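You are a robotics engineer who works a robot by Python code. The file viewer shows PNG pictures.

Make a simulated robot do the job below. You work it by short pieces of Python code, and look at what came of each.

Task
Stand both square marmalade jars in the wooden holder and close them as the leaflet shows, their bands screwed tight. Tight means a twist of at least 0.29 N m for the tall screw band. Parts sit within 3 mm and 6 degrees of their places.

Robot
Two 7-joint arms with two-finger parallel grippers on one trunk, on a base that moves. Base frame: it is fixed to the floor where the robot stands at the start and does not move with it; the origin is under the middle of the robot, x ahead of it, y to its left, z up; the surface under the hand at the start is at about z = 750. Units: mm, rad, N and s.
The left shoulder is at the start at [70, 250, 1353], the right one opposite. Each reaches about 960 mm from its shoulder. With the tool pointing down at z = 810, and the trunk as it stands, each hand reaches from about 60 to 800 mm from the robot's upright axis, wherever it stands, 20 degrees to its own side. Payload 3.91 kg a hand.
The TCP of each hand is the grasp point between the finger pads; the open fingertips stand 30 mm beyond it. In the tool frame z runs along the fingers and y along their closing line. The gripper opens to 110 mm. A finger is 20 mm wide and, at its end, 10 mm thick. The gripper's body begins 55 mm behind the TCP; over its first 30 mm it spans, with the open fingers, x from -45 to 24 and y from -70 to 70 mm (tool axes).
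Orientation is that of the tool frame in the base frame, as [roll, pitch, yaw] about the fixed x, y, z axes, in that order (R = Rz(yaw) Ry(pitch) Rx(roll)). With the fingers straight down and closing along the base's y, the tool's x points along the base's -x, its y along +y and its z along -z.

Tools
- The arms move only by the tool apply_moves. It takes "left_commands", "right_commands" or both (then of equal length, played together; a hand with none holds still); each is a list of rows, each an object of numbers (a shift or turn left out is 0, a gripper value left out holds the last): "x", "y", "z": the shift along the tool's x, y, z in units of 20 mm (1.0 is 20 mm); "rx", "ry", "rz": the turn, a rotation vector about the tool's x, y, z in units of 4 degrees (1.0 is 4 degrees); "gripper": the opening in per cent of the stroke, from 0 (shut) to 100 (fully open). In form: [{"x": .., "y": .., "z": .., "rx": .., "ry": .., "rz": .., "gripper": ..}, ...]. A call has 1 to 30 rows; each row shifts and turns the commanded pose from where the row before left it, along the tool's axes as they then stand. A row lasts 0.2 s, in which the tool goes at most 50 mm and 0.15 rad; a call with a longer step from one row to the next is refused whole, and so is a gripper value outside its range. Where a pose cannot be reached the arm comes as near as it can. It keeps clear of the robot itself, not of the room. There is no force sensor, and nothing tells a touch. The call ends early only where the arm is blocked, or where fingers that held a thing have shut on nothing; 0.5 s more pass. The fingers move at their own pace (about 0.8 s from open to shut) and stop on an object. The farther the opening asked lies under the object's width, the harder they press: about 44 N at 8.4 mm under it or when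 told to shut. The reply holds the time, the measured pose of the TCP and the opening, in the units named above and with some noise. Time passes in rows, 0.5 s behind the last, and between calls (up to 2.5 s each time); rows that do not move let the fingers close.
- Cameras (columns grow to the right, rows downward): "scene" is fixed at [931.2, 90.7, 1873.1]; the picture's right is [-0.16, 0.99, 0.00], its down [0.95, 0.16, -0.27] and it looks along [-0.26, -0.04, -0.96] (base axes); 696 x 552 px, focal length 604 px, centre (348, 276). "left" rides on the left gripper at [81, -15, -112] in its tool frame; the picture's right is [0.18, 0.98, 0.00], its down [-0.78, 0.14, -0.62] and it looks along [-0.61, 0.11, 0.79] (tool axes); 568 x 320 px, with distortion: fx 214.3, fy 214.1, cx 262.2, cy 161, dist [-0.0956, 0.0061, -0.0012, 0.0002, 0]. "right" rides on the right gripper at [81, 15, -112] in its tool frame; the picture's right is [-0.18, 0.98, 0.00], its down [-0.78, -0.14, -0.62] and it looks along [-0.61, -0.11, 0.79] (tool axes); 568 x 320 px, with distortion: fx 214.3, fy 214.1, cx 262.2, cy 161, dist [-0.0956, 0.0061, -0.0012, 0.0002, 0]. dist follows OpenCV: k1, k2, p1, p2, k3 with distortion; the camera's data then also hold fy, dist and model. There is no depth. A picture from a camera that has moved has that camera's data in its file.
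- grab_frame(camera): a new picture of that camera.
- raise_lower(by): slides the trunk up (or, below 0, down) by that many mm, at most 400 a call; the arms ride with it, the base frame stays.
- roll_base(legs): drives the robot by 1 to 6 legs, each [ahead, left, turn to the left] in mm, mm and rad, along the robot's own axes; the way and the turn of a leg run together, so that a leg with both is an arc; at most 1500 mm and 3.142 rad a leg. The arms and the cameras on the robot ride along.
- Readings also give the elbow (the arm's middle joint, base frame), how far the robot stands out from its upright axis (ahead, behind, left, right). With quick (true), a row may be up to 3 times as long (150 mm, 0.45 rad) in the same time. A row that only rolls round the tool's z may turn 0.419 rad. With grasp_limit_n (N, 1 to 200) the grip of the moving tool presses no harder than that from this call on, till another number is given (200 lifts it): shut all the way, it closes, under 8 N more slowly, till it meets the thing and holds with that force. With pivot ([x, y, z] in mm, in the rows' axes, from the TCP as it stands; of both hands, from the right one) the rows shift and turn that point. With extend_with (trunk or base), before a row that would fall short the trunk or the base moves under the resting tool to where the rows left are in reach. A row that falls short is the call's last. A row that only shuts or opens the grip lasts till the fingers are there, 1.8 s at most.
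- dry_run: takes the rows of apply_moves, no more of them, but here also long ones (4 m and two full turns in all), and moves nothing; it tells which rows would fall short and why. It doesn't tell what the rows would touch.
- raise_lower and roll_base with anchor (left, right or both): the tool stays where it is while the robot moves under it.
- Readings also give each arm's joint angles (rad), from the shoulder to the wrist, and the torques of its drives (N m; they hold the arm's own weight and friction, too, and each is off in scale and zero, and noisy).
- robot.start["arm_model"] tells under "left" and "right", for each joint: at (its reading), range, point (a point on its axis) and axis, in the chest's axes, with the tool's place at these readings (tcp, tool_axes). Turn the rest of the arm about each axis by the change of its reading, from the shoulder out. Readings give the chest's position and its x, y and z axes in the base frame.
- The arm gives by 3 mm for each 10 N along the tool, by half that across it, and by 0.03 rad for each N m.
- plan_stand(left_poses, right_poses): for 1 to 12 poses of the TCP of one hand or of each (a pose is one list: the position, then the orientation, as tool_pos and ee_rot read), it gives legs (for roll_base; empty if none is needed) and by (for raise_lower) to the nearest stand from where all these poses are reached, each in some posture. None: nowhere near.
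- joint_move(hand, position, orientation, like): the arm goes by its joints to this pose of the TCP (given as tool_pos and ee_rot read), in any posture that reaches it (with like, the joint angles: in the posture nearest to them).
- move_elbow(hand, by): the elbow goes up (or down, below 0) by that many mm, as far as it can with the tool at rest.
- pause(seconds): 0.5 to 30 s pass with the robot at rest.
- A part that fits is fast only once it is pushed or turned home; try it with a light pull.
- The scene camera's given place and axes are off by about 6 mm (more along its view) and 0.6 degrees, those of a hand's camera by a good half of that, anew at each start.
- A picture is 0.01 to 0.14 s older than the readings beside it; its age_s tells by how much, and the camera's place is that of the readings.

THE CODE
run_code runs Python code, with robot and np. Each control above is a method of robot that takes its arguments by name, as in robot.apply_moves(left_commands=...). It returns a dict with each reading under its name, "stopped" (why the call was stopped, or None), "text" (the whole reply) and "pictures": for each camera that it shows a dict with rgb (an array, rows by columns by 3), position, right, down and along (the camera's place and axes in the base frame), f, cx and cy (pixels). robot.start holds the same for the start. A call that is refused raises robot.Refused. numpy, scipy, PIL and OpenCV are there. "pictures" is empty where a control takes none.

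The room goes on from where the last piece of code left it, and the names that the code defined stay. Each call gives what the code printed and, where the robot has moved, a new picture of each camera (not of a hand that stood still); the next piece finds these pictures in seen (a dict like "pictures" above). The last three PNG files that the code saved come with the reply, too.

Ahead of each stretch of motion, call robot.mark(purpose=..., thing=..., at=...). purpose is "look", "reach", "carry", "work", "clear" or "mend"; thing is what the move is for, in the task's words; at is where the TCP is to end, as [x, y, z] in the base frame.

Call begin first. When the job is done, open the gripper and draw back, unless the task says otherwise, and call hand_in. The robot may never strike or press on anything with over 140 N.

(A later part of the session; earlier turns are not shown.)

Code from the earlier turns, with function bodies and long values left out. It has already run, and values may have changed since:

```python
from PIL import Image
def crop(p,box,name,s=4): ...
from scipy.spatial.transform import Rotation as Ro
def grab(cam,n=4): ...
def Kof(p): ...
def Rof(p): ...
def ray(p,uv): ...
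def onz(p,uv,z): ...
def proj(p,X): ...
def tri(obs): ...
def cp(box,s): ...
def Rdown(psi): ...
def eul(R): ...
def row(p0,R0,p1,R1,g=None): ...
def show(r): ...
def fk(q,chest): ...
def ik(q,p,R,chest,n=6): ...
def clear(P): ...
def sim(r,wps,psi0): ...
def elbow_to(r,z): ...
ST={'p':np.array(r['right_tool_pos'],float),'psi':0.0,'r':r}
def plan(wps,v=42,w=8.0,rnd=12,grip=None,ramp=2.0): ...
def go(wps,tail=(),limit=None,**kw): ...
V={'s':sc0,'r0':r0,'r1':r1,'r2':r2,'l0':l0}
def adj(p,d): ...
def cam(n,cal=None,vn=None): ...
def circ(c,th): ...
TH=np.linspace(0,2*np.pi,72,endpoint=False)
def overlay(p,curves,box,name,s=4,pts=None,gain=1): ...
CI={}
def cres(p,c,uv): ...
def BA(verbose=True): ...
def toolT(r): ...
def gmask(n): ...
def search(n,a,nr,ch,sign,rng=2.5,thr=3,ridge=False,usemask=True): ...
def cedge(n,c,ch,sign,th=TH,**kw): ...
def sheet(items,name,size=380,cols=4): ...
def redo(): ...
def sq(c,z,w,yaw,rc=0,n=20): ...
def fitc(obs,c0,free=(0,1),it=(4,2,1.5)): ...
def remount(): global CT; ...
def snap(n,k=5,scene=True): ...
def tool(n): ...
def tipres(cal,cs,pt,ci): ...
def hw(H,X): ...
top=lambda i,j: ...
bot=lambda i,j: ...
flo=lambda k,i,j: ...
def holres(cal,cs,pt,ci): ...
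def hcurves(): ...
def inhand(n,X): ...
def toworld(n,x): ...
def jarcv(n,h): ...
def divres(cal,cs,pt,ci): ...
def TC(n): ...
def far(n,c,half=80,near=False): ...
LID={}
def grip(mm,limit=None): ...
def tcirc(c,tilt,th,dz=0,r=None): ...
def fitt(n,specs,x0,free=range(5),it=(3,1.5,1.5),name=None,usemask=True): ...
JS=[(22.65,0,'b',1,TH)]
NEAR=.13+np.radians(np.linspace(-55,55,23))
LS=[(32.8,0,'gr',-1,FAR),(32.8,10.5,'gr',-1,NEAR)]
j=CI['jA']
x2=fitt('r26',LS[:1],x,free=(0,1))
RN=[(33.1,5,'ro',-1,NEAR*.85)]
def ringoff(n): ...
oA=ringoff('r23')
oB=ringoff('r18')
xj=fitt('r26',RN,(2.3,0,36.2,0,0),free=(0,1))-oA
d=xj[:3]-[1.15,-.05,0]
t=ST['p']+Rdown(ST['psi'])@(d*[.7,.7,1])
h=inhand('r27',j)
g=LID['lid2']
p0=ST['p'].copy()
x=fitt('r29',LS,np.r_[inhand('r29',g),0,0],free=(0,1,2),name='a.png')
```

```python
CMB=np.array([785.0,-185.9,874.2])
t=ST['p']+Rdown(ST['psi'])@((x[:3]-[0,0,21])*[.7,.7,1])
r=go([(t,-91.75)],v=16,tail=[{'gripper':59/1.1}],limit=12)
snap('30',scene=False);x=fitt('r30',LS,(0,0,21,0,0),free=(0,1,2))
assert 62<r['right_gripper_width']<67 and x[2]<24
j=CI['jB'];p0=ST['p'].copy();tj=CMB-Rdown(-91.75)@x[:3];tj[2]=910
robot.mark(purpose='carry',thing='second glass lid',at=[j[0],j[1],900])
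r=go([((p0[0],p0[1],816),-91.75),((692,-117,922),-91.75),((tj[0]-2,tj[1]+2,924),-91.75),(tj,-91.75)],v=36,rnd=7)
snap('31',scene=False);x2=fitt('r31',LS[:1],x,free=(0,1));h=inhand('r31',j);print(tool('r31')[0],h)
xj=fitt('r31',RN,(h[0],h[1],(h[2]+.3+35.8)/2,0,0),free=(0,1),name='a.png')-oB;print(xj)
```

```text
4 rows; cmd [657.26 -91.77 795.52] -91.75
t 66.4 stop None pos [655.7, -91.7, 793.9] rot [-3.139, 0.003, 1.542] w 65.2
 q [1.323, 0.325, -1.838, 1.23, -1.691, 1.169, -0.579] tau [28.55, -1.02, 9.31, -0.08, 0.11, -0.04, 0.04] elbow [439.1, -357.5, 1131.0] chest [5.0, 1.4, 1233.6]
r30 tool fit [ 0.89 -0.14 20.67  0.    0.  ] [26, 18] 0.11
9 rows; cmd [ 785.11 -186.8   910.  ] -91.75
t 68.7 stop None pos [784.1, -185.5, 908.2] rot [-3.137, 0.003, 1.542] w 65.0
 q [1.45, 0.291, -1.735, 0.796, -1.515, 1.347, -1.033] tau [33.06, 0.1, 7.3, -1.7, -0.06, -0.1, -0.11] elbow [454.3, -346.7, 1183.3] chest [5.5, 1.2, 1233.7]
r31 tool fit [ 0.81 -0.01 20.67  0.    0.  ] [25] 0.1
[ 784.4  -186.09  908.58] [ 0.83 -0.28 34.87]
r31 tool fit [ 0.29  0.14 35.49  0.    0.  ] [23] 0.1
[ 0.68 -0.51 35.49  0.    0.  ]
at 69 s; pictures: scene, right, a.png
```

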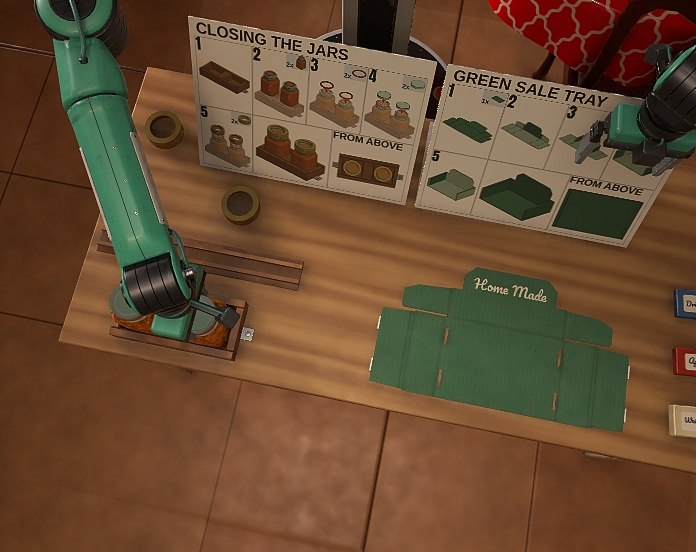

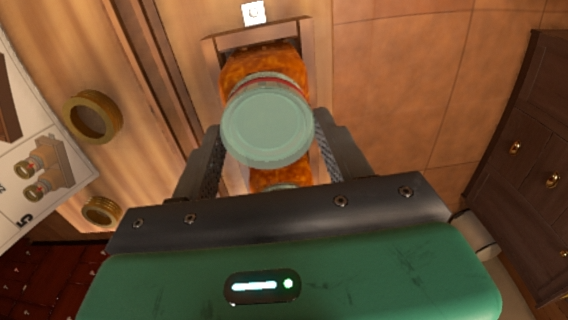

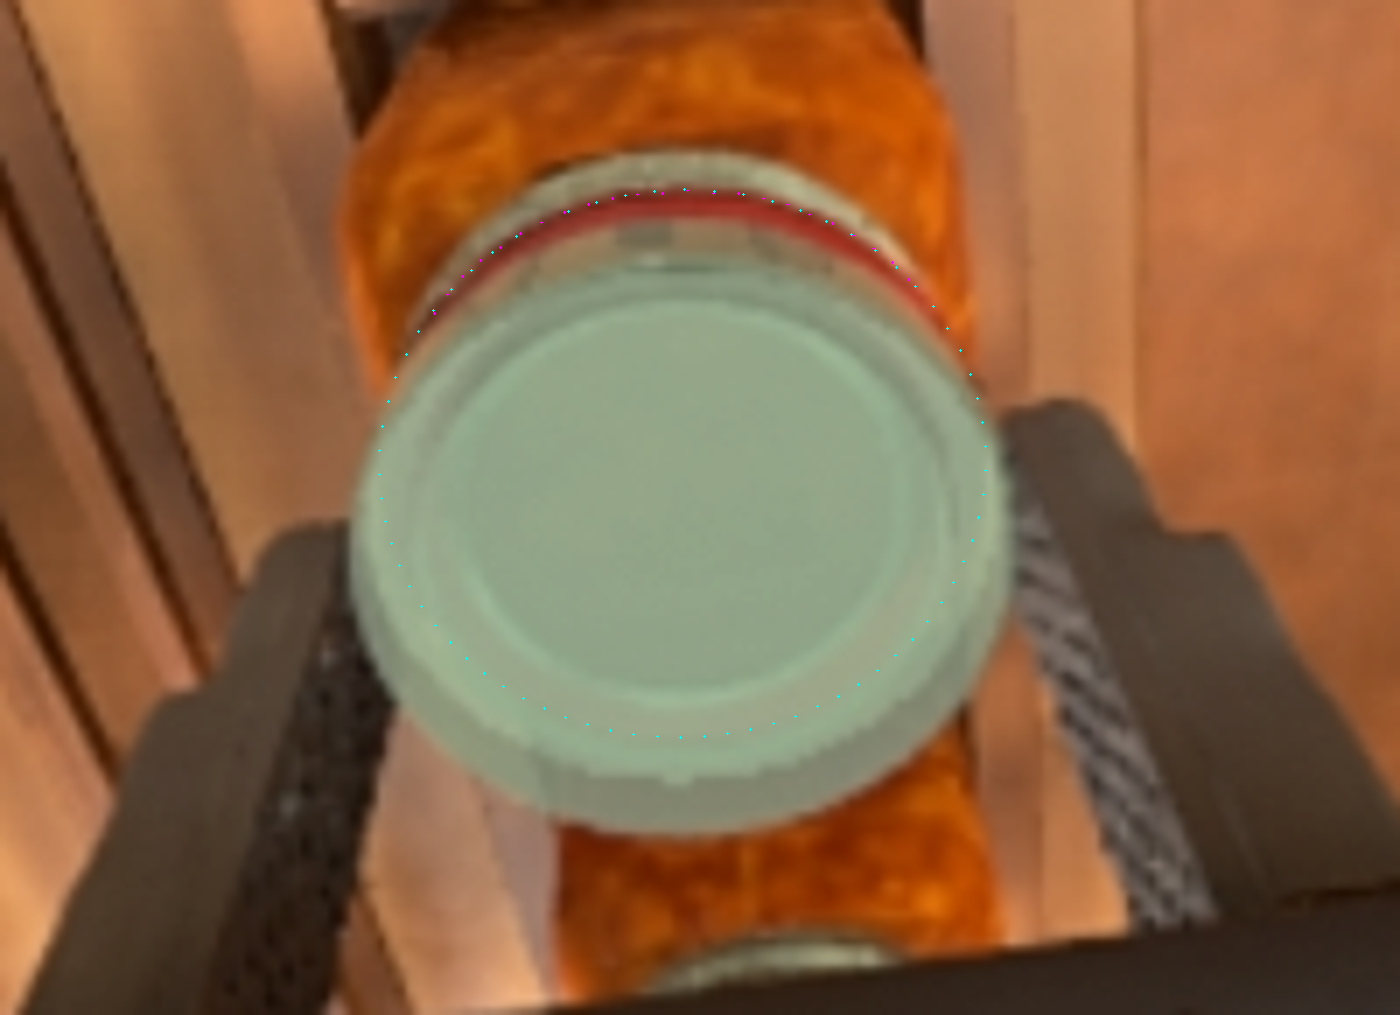

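```python
t=ST['p']+Rdown(ST['psi'])@np.array([-.15,-.4,10.0])
r=go([(t+[0,0,7],-91.75),(t,-91.75)],v=5,rnd=1)
snap('32',scene=False);x=fitt('r32',LS[:1],x2,free=(0,1));w=toworld('r32',x);print(w)
assert w[2]<881 and abs(x[:2]-x2[:2]).max()<.7
robot.mark(purpose='clear',thing='second glass lid',at=list(ST['p']))
r=grip(90)
snap('33',scene=False);x=fitt('r33',LS[:1],x2,free=(0,1,2),name='a.png');print(toworld('r33',x))
b=CI['b1']
bo,it=fitc([(n,(0,1,-1),-1,{'th':far(n,b,85)}) for n in('r4','r6','r12','r24','r2')],np.r_[b[:3],37.5],free=(2,3))
print([fitc([(n,'g',1,{})],b,free=(0,1))[0] for n in('r24','r33')])
ims=[]
for n,box in(('r24',(80,75,200,185)),('r13',(5,105,125,215)),('r5',(35,115,155,225))):
    ims.append(overlay(cam(n),[circ(bo,TH),circ(np.r_[b[:2],750.3,bo[3]],TH),circ(np.r_[b[:2],750.3,35],far(n,b,40))],box,None,5,gain=1.4))
Image.fromarray(np.hstack(ims)).save('b.png')
```

```text
4 rows; cmd [ 784.71 -186.93  900.  ] -91.75
t 69.7 stop None pos [784.4, -187.5, 901.0] rot [-3.14, 0.002, 1.543] w 65.0
 q [1.438, 0.286, -1.737, 0.785, -1.518, 1.335, -1.038] tau [29.06, 0.18, 6.28, -1.24, -0.1, -0.19, -0.06] elbow [455.5, -343.6, 1178.0] chest [4.6, 1.3, 1233.8]
r32 tool fit [ 0.78  0.03 20.67  0.    0.  ] [26] 0.1
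[ 784.01 -186.51  880.72]
t 70.5 stop None pos [784.0, -187.7, 898.2] rot [-3.14, 0.004, 1.543] w 90.1
 q [1.436, 0.286, -1.738, 0.785, -1.52, 1.333, -1.038] tau [32.01, 0.05, 7.31, -1.25, -0.06, -0.06, 0.03] elbow [453.0, -345.0, 1178.7] chest [5.3, 1.3, 1233.7]
r33 tool fit [ 0.51 -0.41 19.05  0.    0.  ] [41] 0.1
[ 783.54 -187.01  879.15]
fit [ 540.21 -182.88  775.2    35.8 ] n [21, 26, 24, 11] med res 0.46
fit [ 539.05 -183.88  773.94   25.53] n [57] med res 0.1
fit [ 540.4  -183.51  773.94   25.53] n [72] med res 0.1
[array([ 539.05, -183.88,  773.94,   25.53]), array([ 540.4 , -183.51,  773.94,   25.53])]
at 70 s; pictures: scene, right, a.png, b.png
```

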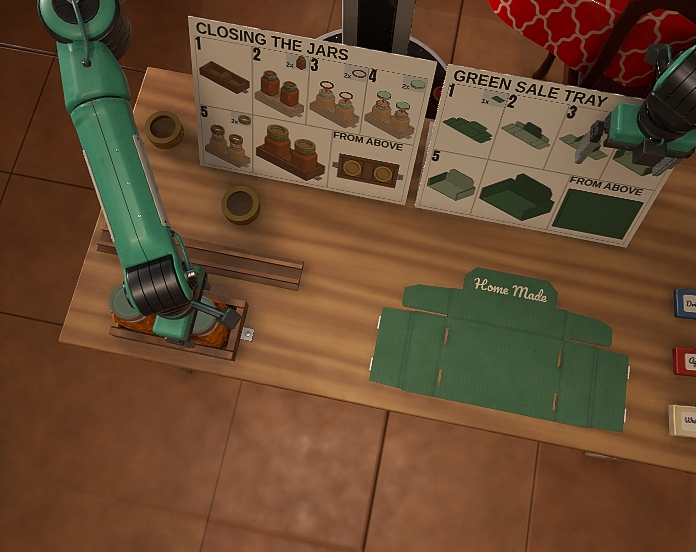

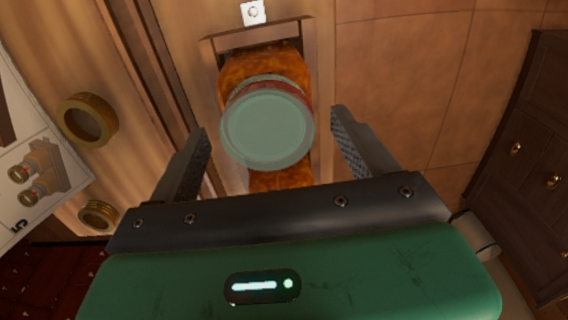

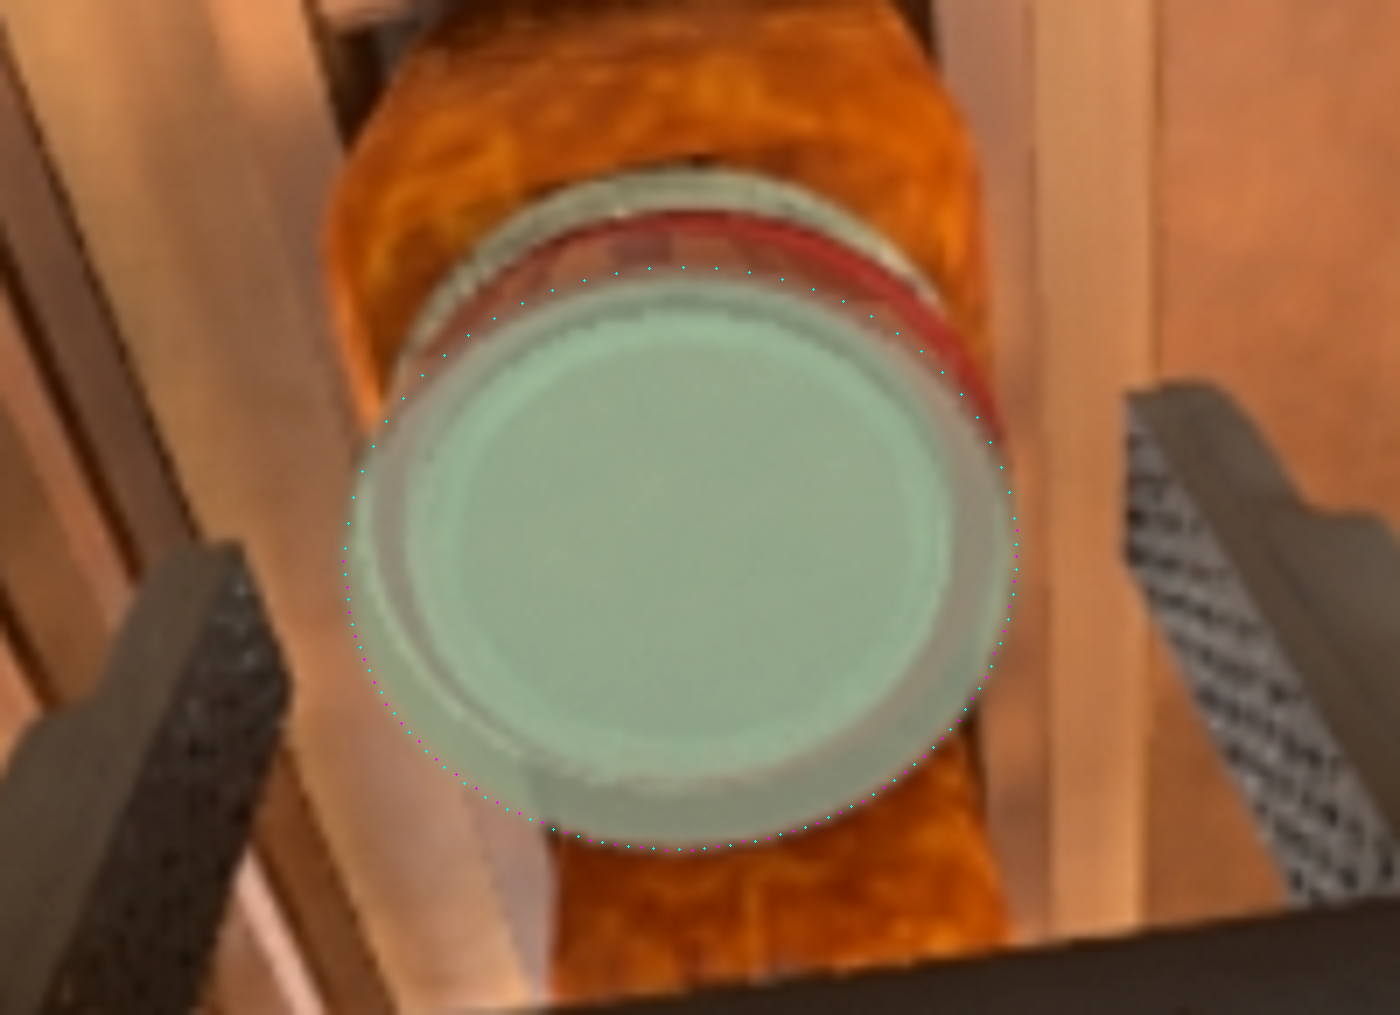

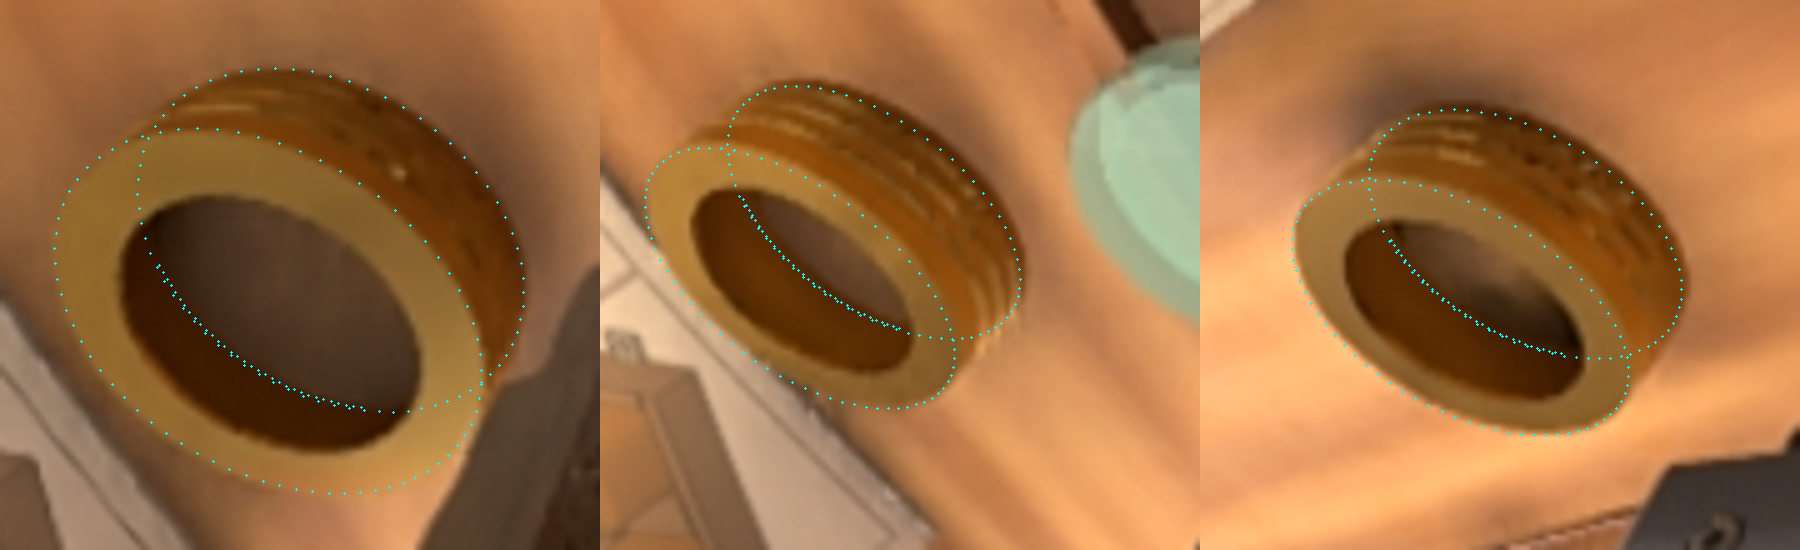

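```python
b=CI['b1'];p0=ST['p'].copy()
sim(r,[((784,-187,926),-91),((b[0],b[1],860),-40),((b[0],b[1],785),-40),((784,-186,925),8)],-91.75)
robot.mark(purpose='reach',thing='first screw band',at=[b[0],b[1],786])
r=go([((p0[0],p0[1],926),-91.75),((670,-185,920),-68),((b[0]+2,b[1],845),-40),((b[0]+.3,b[1]-.3,813),-40)],v=40,rnd=8)
snap('34')
BS=[(25.55,0,'g',1,TH)]
x=fitt('r34',BS,np.r_[inhand('r34',b),0,0],free=(0,1,2),name='a.png');print(tool('r34')[0],inhand('r34',b))
crop(V['s34'],(95,265,265,370),'b.png',7)
LT={}
for k in('jA','jB'):
    c=np.r_[CI[k][:2],879.5,32.8];LT[k]=fitc([('s34','gr',-1,{'th':far('s',c,95)})],c)[0]
```

```text
(784, -187, 926) -91 [ 1.46  0.29 -1.73  0.8  -1.51  1.36 -1.04] [ 458. -346. 1191.] [175. 228.]
(np.float64(540.210951362252), np.float64(-182.88164370505112), 860) -40 [ 1.43  0.7  -1.89  1.81 -1.78  1.21 -1.28] [ 387. -492. 1185.] [186. 198.]
(np.float64(540.210951362252), np.float64(-182.88164370505112), 785) -40 [ 1.32  0.65 -1.93  1.7  -1.86  1.1  -1.29] [ 390. -475. 1147.] [187. 168.]
(784, -186, 925) 8 [ 1.48  0.29 -1.77  0.8  -1.48  1.35 -2.77] [ 459. -344. 1194.] [186. 181.]
10 rows; cmd [ 540.51 -183.18  813.  ] -40.0
t 72.8 stop None pos [538.8, -184.0, 810.5] rot [3.141, 0.002, 2.448] w 90.1
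 q [1.367, 0.674, -1.915, 1.756, -1.841, 1.145, -1.276] tau [23.49, 0.65, 9.27, 0.98, -0.04, 0.0, 0.07] elbow [385.9, -484.5, 1158.0] chest [3.3, 0.8, 1231.1]
r34 tool fit [-0.68  1.32 36.32  0.    0.  ] [65] 0.11
[ 538.45 -184.09  810.77] [-0.5   2.05 36.83]
fit [ 779.75 -303.54  879.5    32.8 ] n [33] med res 0.11
fit [ 783.33 -185.81  879.5    32.8 ] n [33] med res 0.1
at 73 s; pictures: scene, right, a.png, b.png
```

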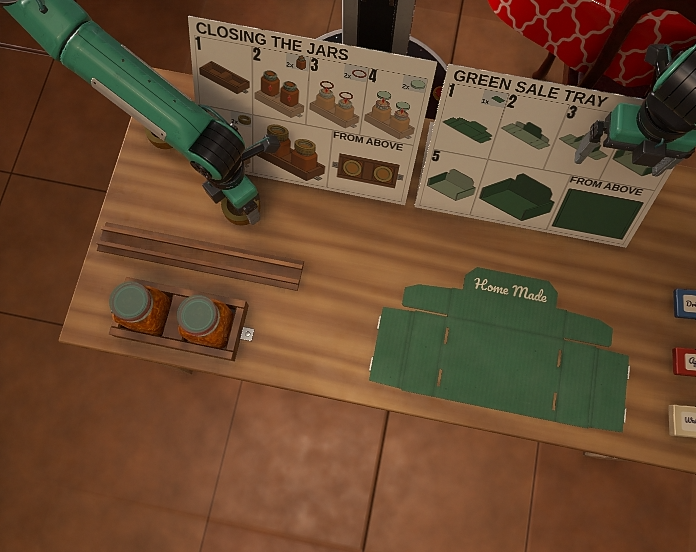

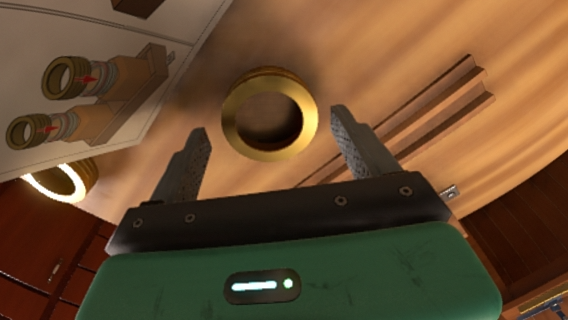

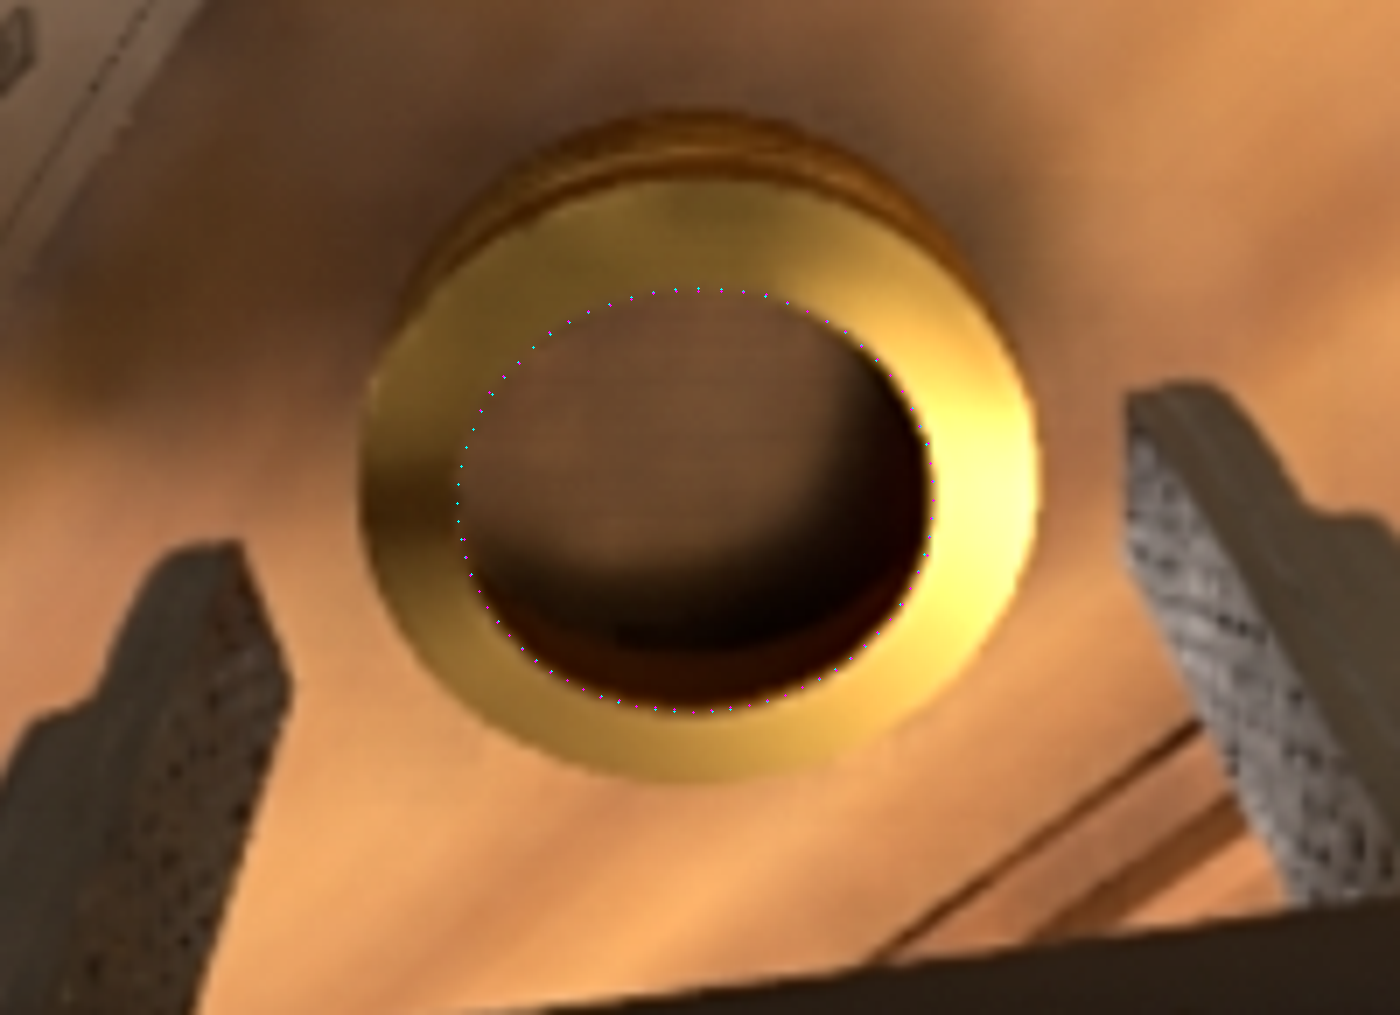

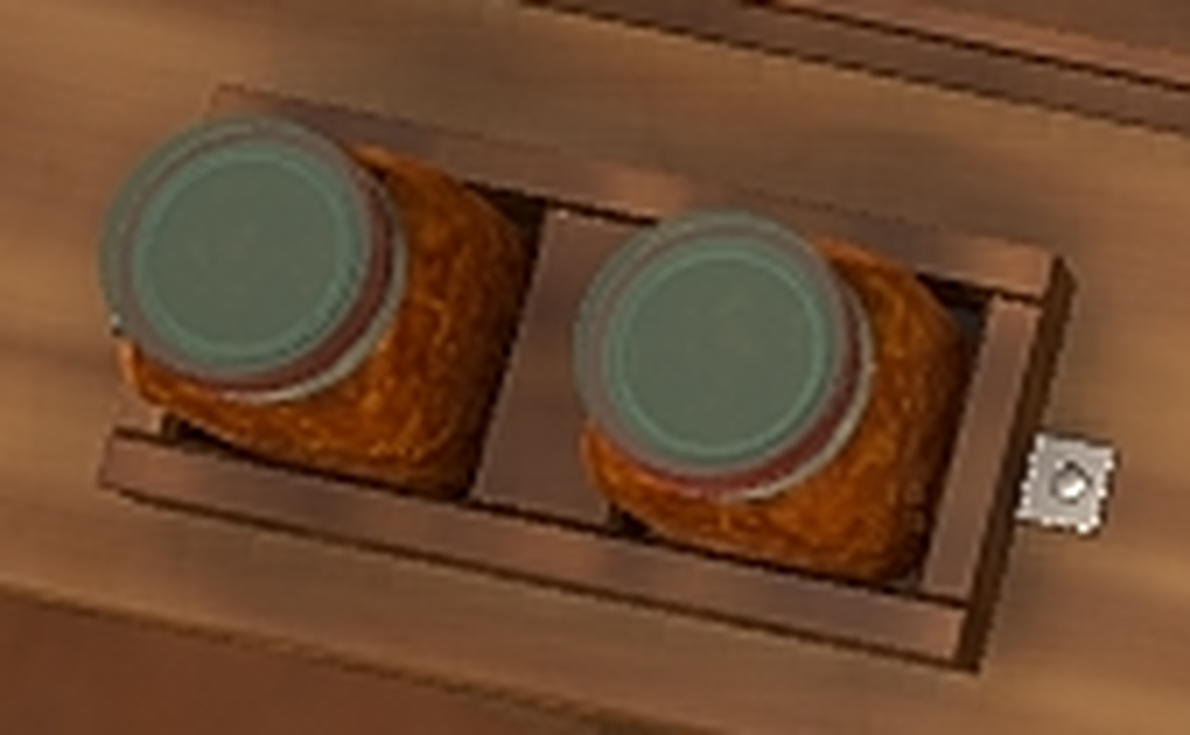

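```python
t=ST['p']+Rdown(ST['psi'])@((x[:3]-[0,0,11.5])*[.7,.7,1])
r=go([(t,-40)],v=18,tail=[{'gripper':0}],limit=12)
snap('35',scene=False);xb=fitt('r35',BS,(0,0,11.5,0,0),free=(0,1,2))
assert 69<r['right_gripper_width']<76 and xb[2]<15
j=CI['jB'];p0=ST['p'].copy();PS0=5.;CMB=np.array([784.6,-186.1,874.2]);tj=CMB-Rdown(PS0)@xb[:3];tj[2]=920
W=[((p0[0],p0[1],815),-40),((680,-185,934),-12),((tj[0]-2,tj[1],936),PS0),(tj,PS0)]
print(robot.dry_run(right_commands=plan(W,v=38,rnd=7)[0]+[{'z':1.0},{'rz':40.},{'rz':39.}])['text'])
```

```text
4 rows; cmd [ 541.47 -182.78  788.18] -40.0
t 75.3 stop None pos [540.9, -183.4, 787.2] rot [-3.141, -0.007, 2.447] w 72.3
 q [1.342, 0.653, -1.939, 1.71, -1.845, 1.103, -1.288] tau [23.54, 0.46, 9.59, 1.11, -0.01, -0.07, 0.03] elbow [388.5, -476.1, 1150.3] chest [3.2, 0.7, 1231.2]
r35 tool fit [ 0.26 -0.04 12.04  0.    0.  ] [56] 0.15
every row is in reach
at 75 s; pictures: scene, right
```

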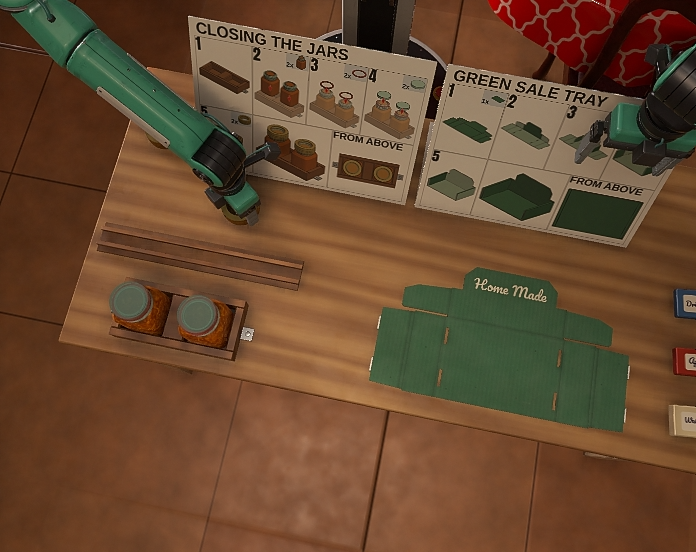

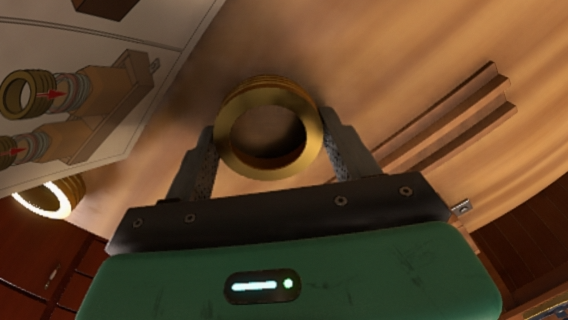

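```python
robot.mark(purpose='carry',thing='first screw band',at=[j[0],j[1],900])
r=go(W,v=38,rnd=7)
snap('36');xb=fitt('r36',BS,xb,free=(0,1,2));fitt('r36',BS,xb);h=inhand('r36',j);print(tool('r36')[0],h,inhand('r36',LT['jB']))
def jarcurves(k): 
    j=CI[k];return [circ(LT[k],TH),circ(np.r_[j[:2],j[2]-5,33.1],TH),circ(j,TH)]
overlay(cam('r36'),jarcurves('jB')+hcurves()[:1]+jarcurves('jA')[:1],(60,20,380,195),'a.png',5,gain=1.3)
bw=toworld('r36',xb)
overlay(cam('s36'),[circ(np.r_[bw,36.3],TH),circ(np.r_[bw-[0,0,23.7],36.3],TH)],(140,260,265,370),'b.png',8,gain=1.3)
```

```text
10 rows; cmd [ 784.85 -186.04  920.  ] 5.0
t 77.7 stop None pos [783.4, -186.0, 918.9] rot [-3.139, 0.001, -3.058] w 72.3
 q [1.477, 0.298, -1.765, 0.822, -1.491, 1.342, -2.7] tau [31.51, -0.2, 7.09, -0.9, -0.16, -0.11, 0.04] elbow [454.9, -349.0, 1193.0] chest [4.7, 1.5, 1232.8]
r36 tool fit [ 0.78  0.07 11.37  0.    0.  ] [45] 0.12
r36 tool fit [ 2.31  0.14 11.11 -0.1  -3.96] [50] 0.17
[ 783.62 -186.29  918.67] [-0.45  1.08 44.96] [ 0.28  0.6  39.17]
at 78 s; pictures: scene, right, a.png, b.png
```

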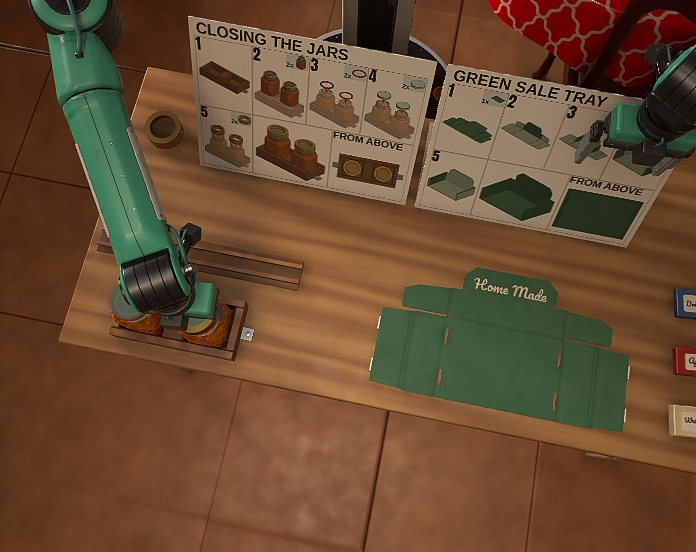

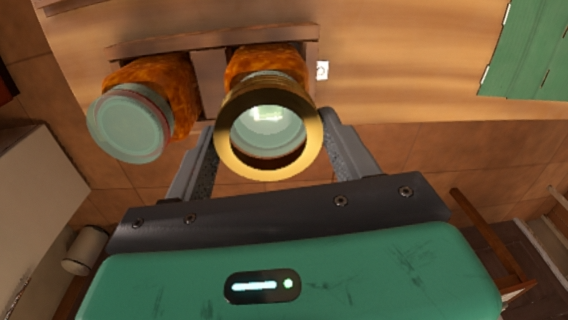

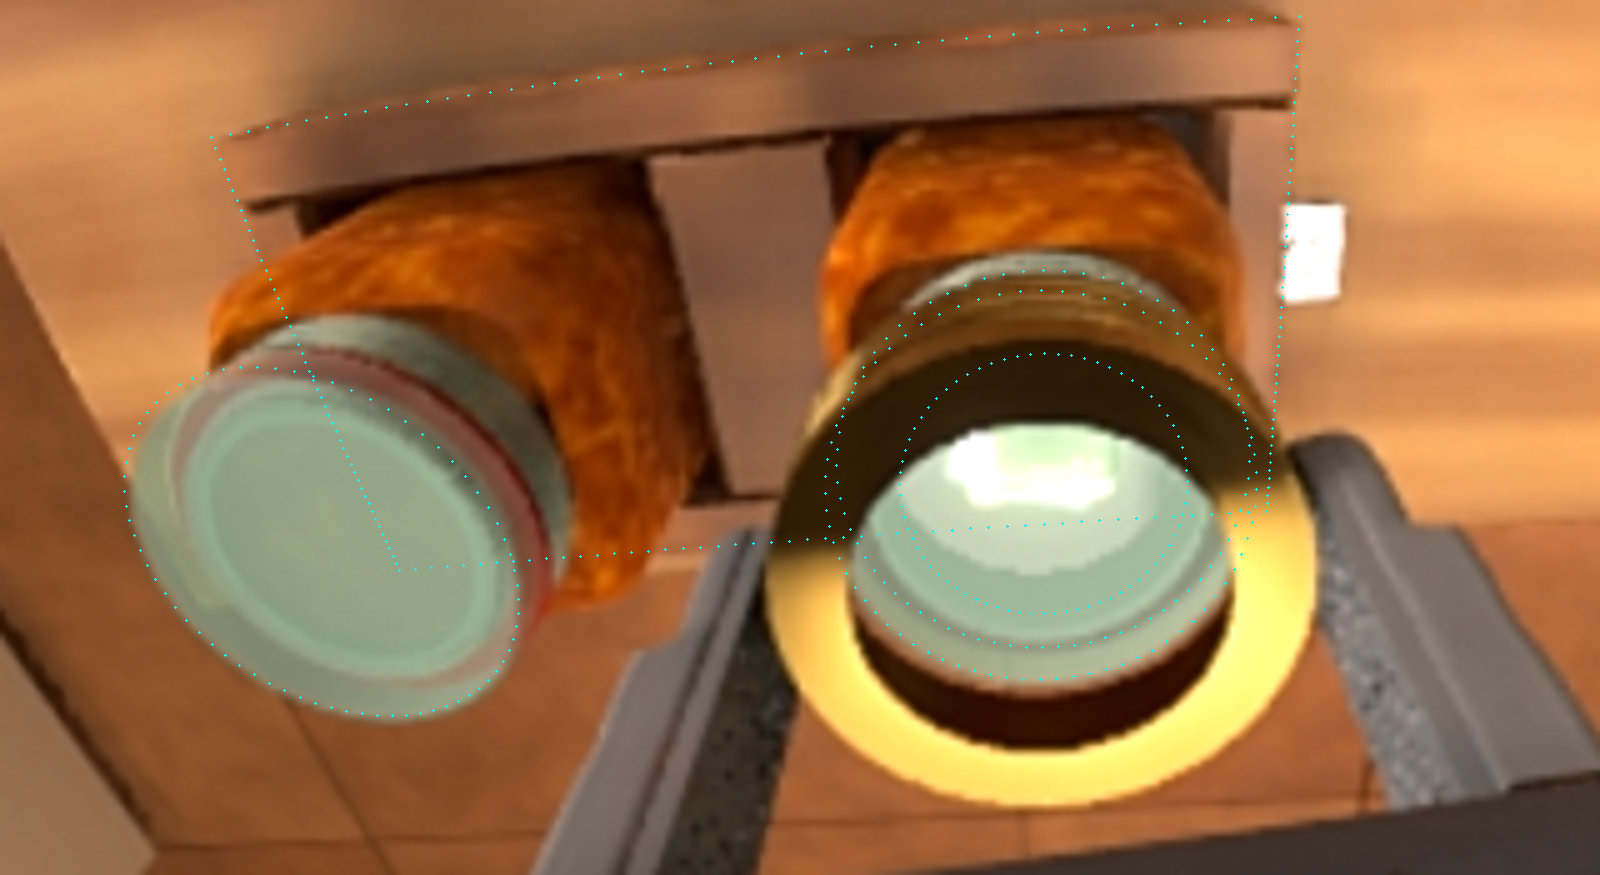

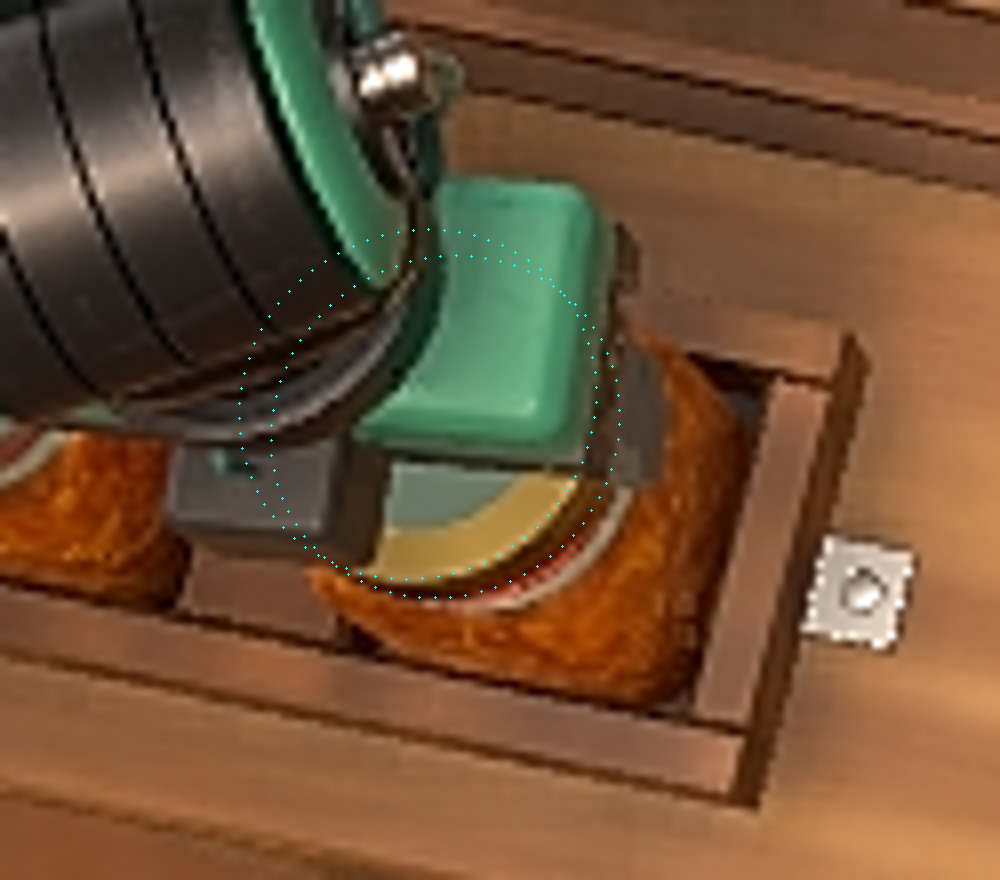

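```python
FA=np.pi+.13+np.radians(np.linspace(-70,70,31))
BS2=[(25.55,0,'r',1,FA),(25.55,0,'b',-1,.13+np.radians(np.linspace(-85,85,31))),(36.3,0,(0,1,-.5),-1,FA)]
xb=fitt('r36',BS2,(.3,0,12,0,0),free=(0,1,2),name='a.png');fitt('r36',BS2,xb)
fitt('r35',[BS[0],BS2[2]],xb)
hl=inhand('r36',LT['jB'])
xl=fitt('r36',[(32.8,0,'gr',-1,np.pi+.13+np.radians(np.linspace(-55,55,31)))],np.r_[hl,0,0],free=(0,1),name='b.png')
ha=inhand('r36',LT['jA']);c,_=fitc([('r36','gr',-1,{'th':far('r36',LT['jA'],90)})],LT['jA'],free=(0,1,2));print(ha,inhand('r36',c))
```

```text
r36 tool fit [ 0.39  0.05 11.67  0.    0.  ] [31, 24, 28] 0.11
r36 tool fit [ 0.39  0.04 11.68 -0.08 -0.04] [31, 24, 28] 0.1
r35 tool fit [ 0.24 -0.1  12.01 -0.64  0.09] [56, 6] 0.11
r36 tool fit [-0.71  0.55 39.17  0.    0.  ] [31] 0.1
fit [ 781.78 -304.64  878.22   32.8 ] n [33] med res 0.1
[  13.55 -116.43   39.46] [  11.61 -117.7    40.75]
at 78 s; pictures: a.png, b.png
```

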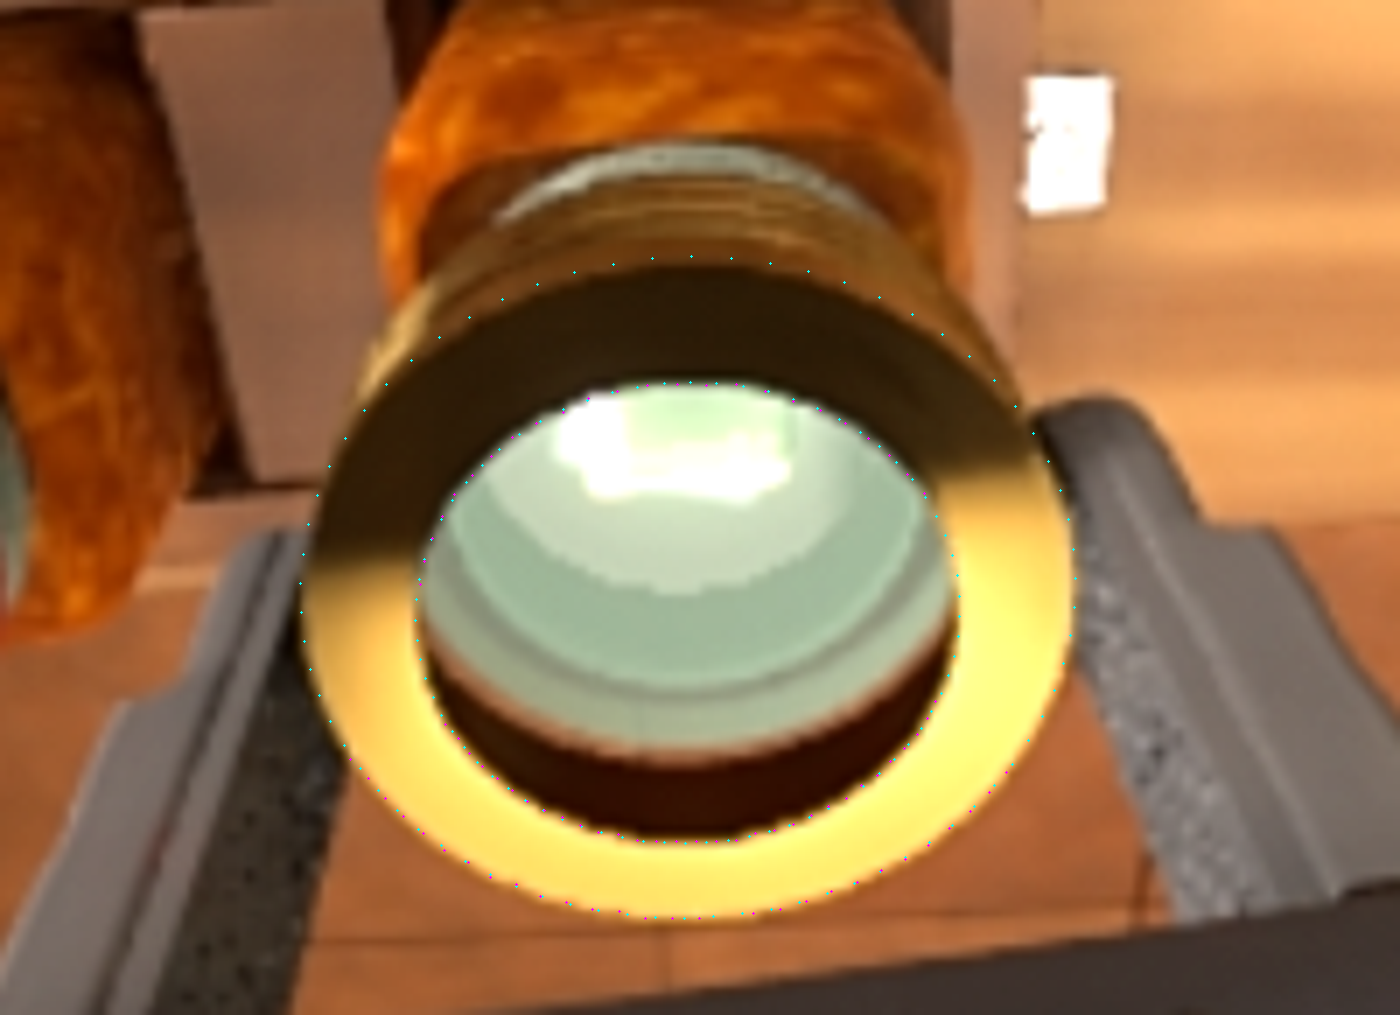

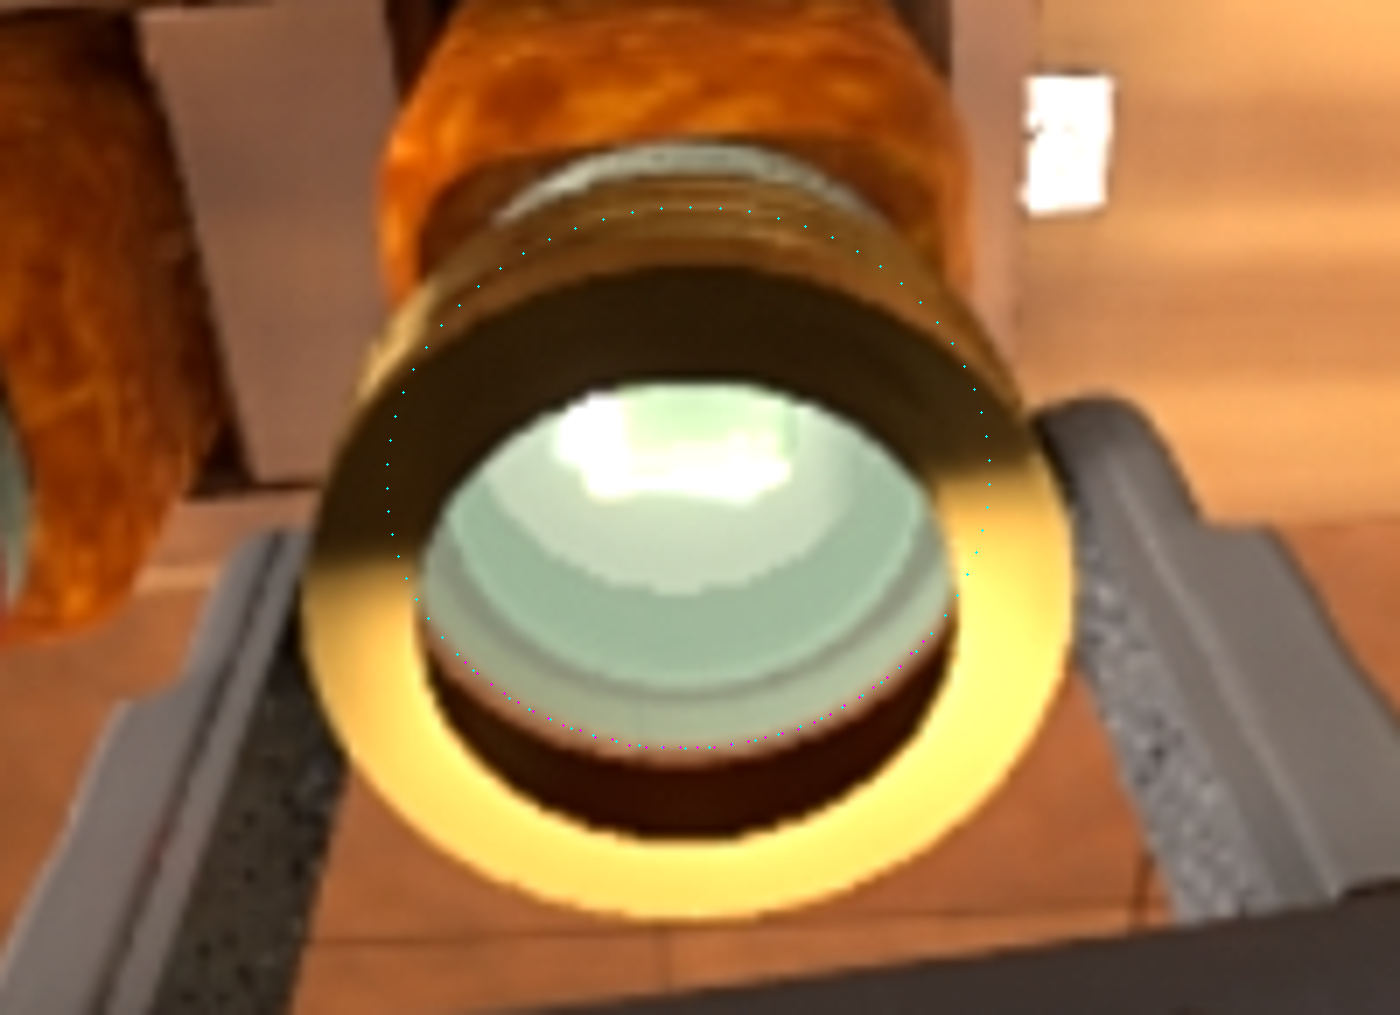

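```python
t=ST['p']+Rdown(ST['psi'])@np.array([-1.3,.6,0]);t[2]=901
r=go([(t+[0,0,16.5],PS0),(t,PS0)],v=6,rnd=1)
def bandstate(n,name=None,x0=None):
    snap(n,k=3,scene=False);n='r'+n
    x=fitt(n,[(25.55,0,'b',-1,TH)],xb if x0 is None else x0,free=(0,1,2),name=name);w=toworld(n,x)
    print('band top',w,'tool',tool(n)[0],'tool-cmd',tool(n)[0]-ST['p'],'yaw lag',np.round(np.degrees(Ro.from_matrix(tool(n)[1].T@Rdown(ST['psi'])).as_rotvec()),2));return x,w
x,w=bandstate('37','a.png')
```

```text
5 rows; cmd [ 786.1  -185.32  901.  ] 5.0
t 78.8 stop None pos [784.7, -184.8, 903.0] rot [-3.138, 0.001, -3.054] w 72.2
 q [1.452, 0.278, -1.765, 0.778, -1.492, 1.326, -2.728] tau [27.11, -1.07, 5.68, -1.72, -0.3, -0.61, -0.13] elbow [458.2, -341.2, 1181.6] chest [3.0, 2.5, 1231.6]
r37 tool fit [-0.9  -0.23 16.16  0.    0.  ] [71] 0.2
band top [ 785.35 -185.24  887.6 ] tool [ 784.4  -185.03  903.76] tool-cmd [-1.69  0.29  2.76] yaw lag [-0.19  0.07  0.04]
at 79 s; pictures: scene, right, a.png
```

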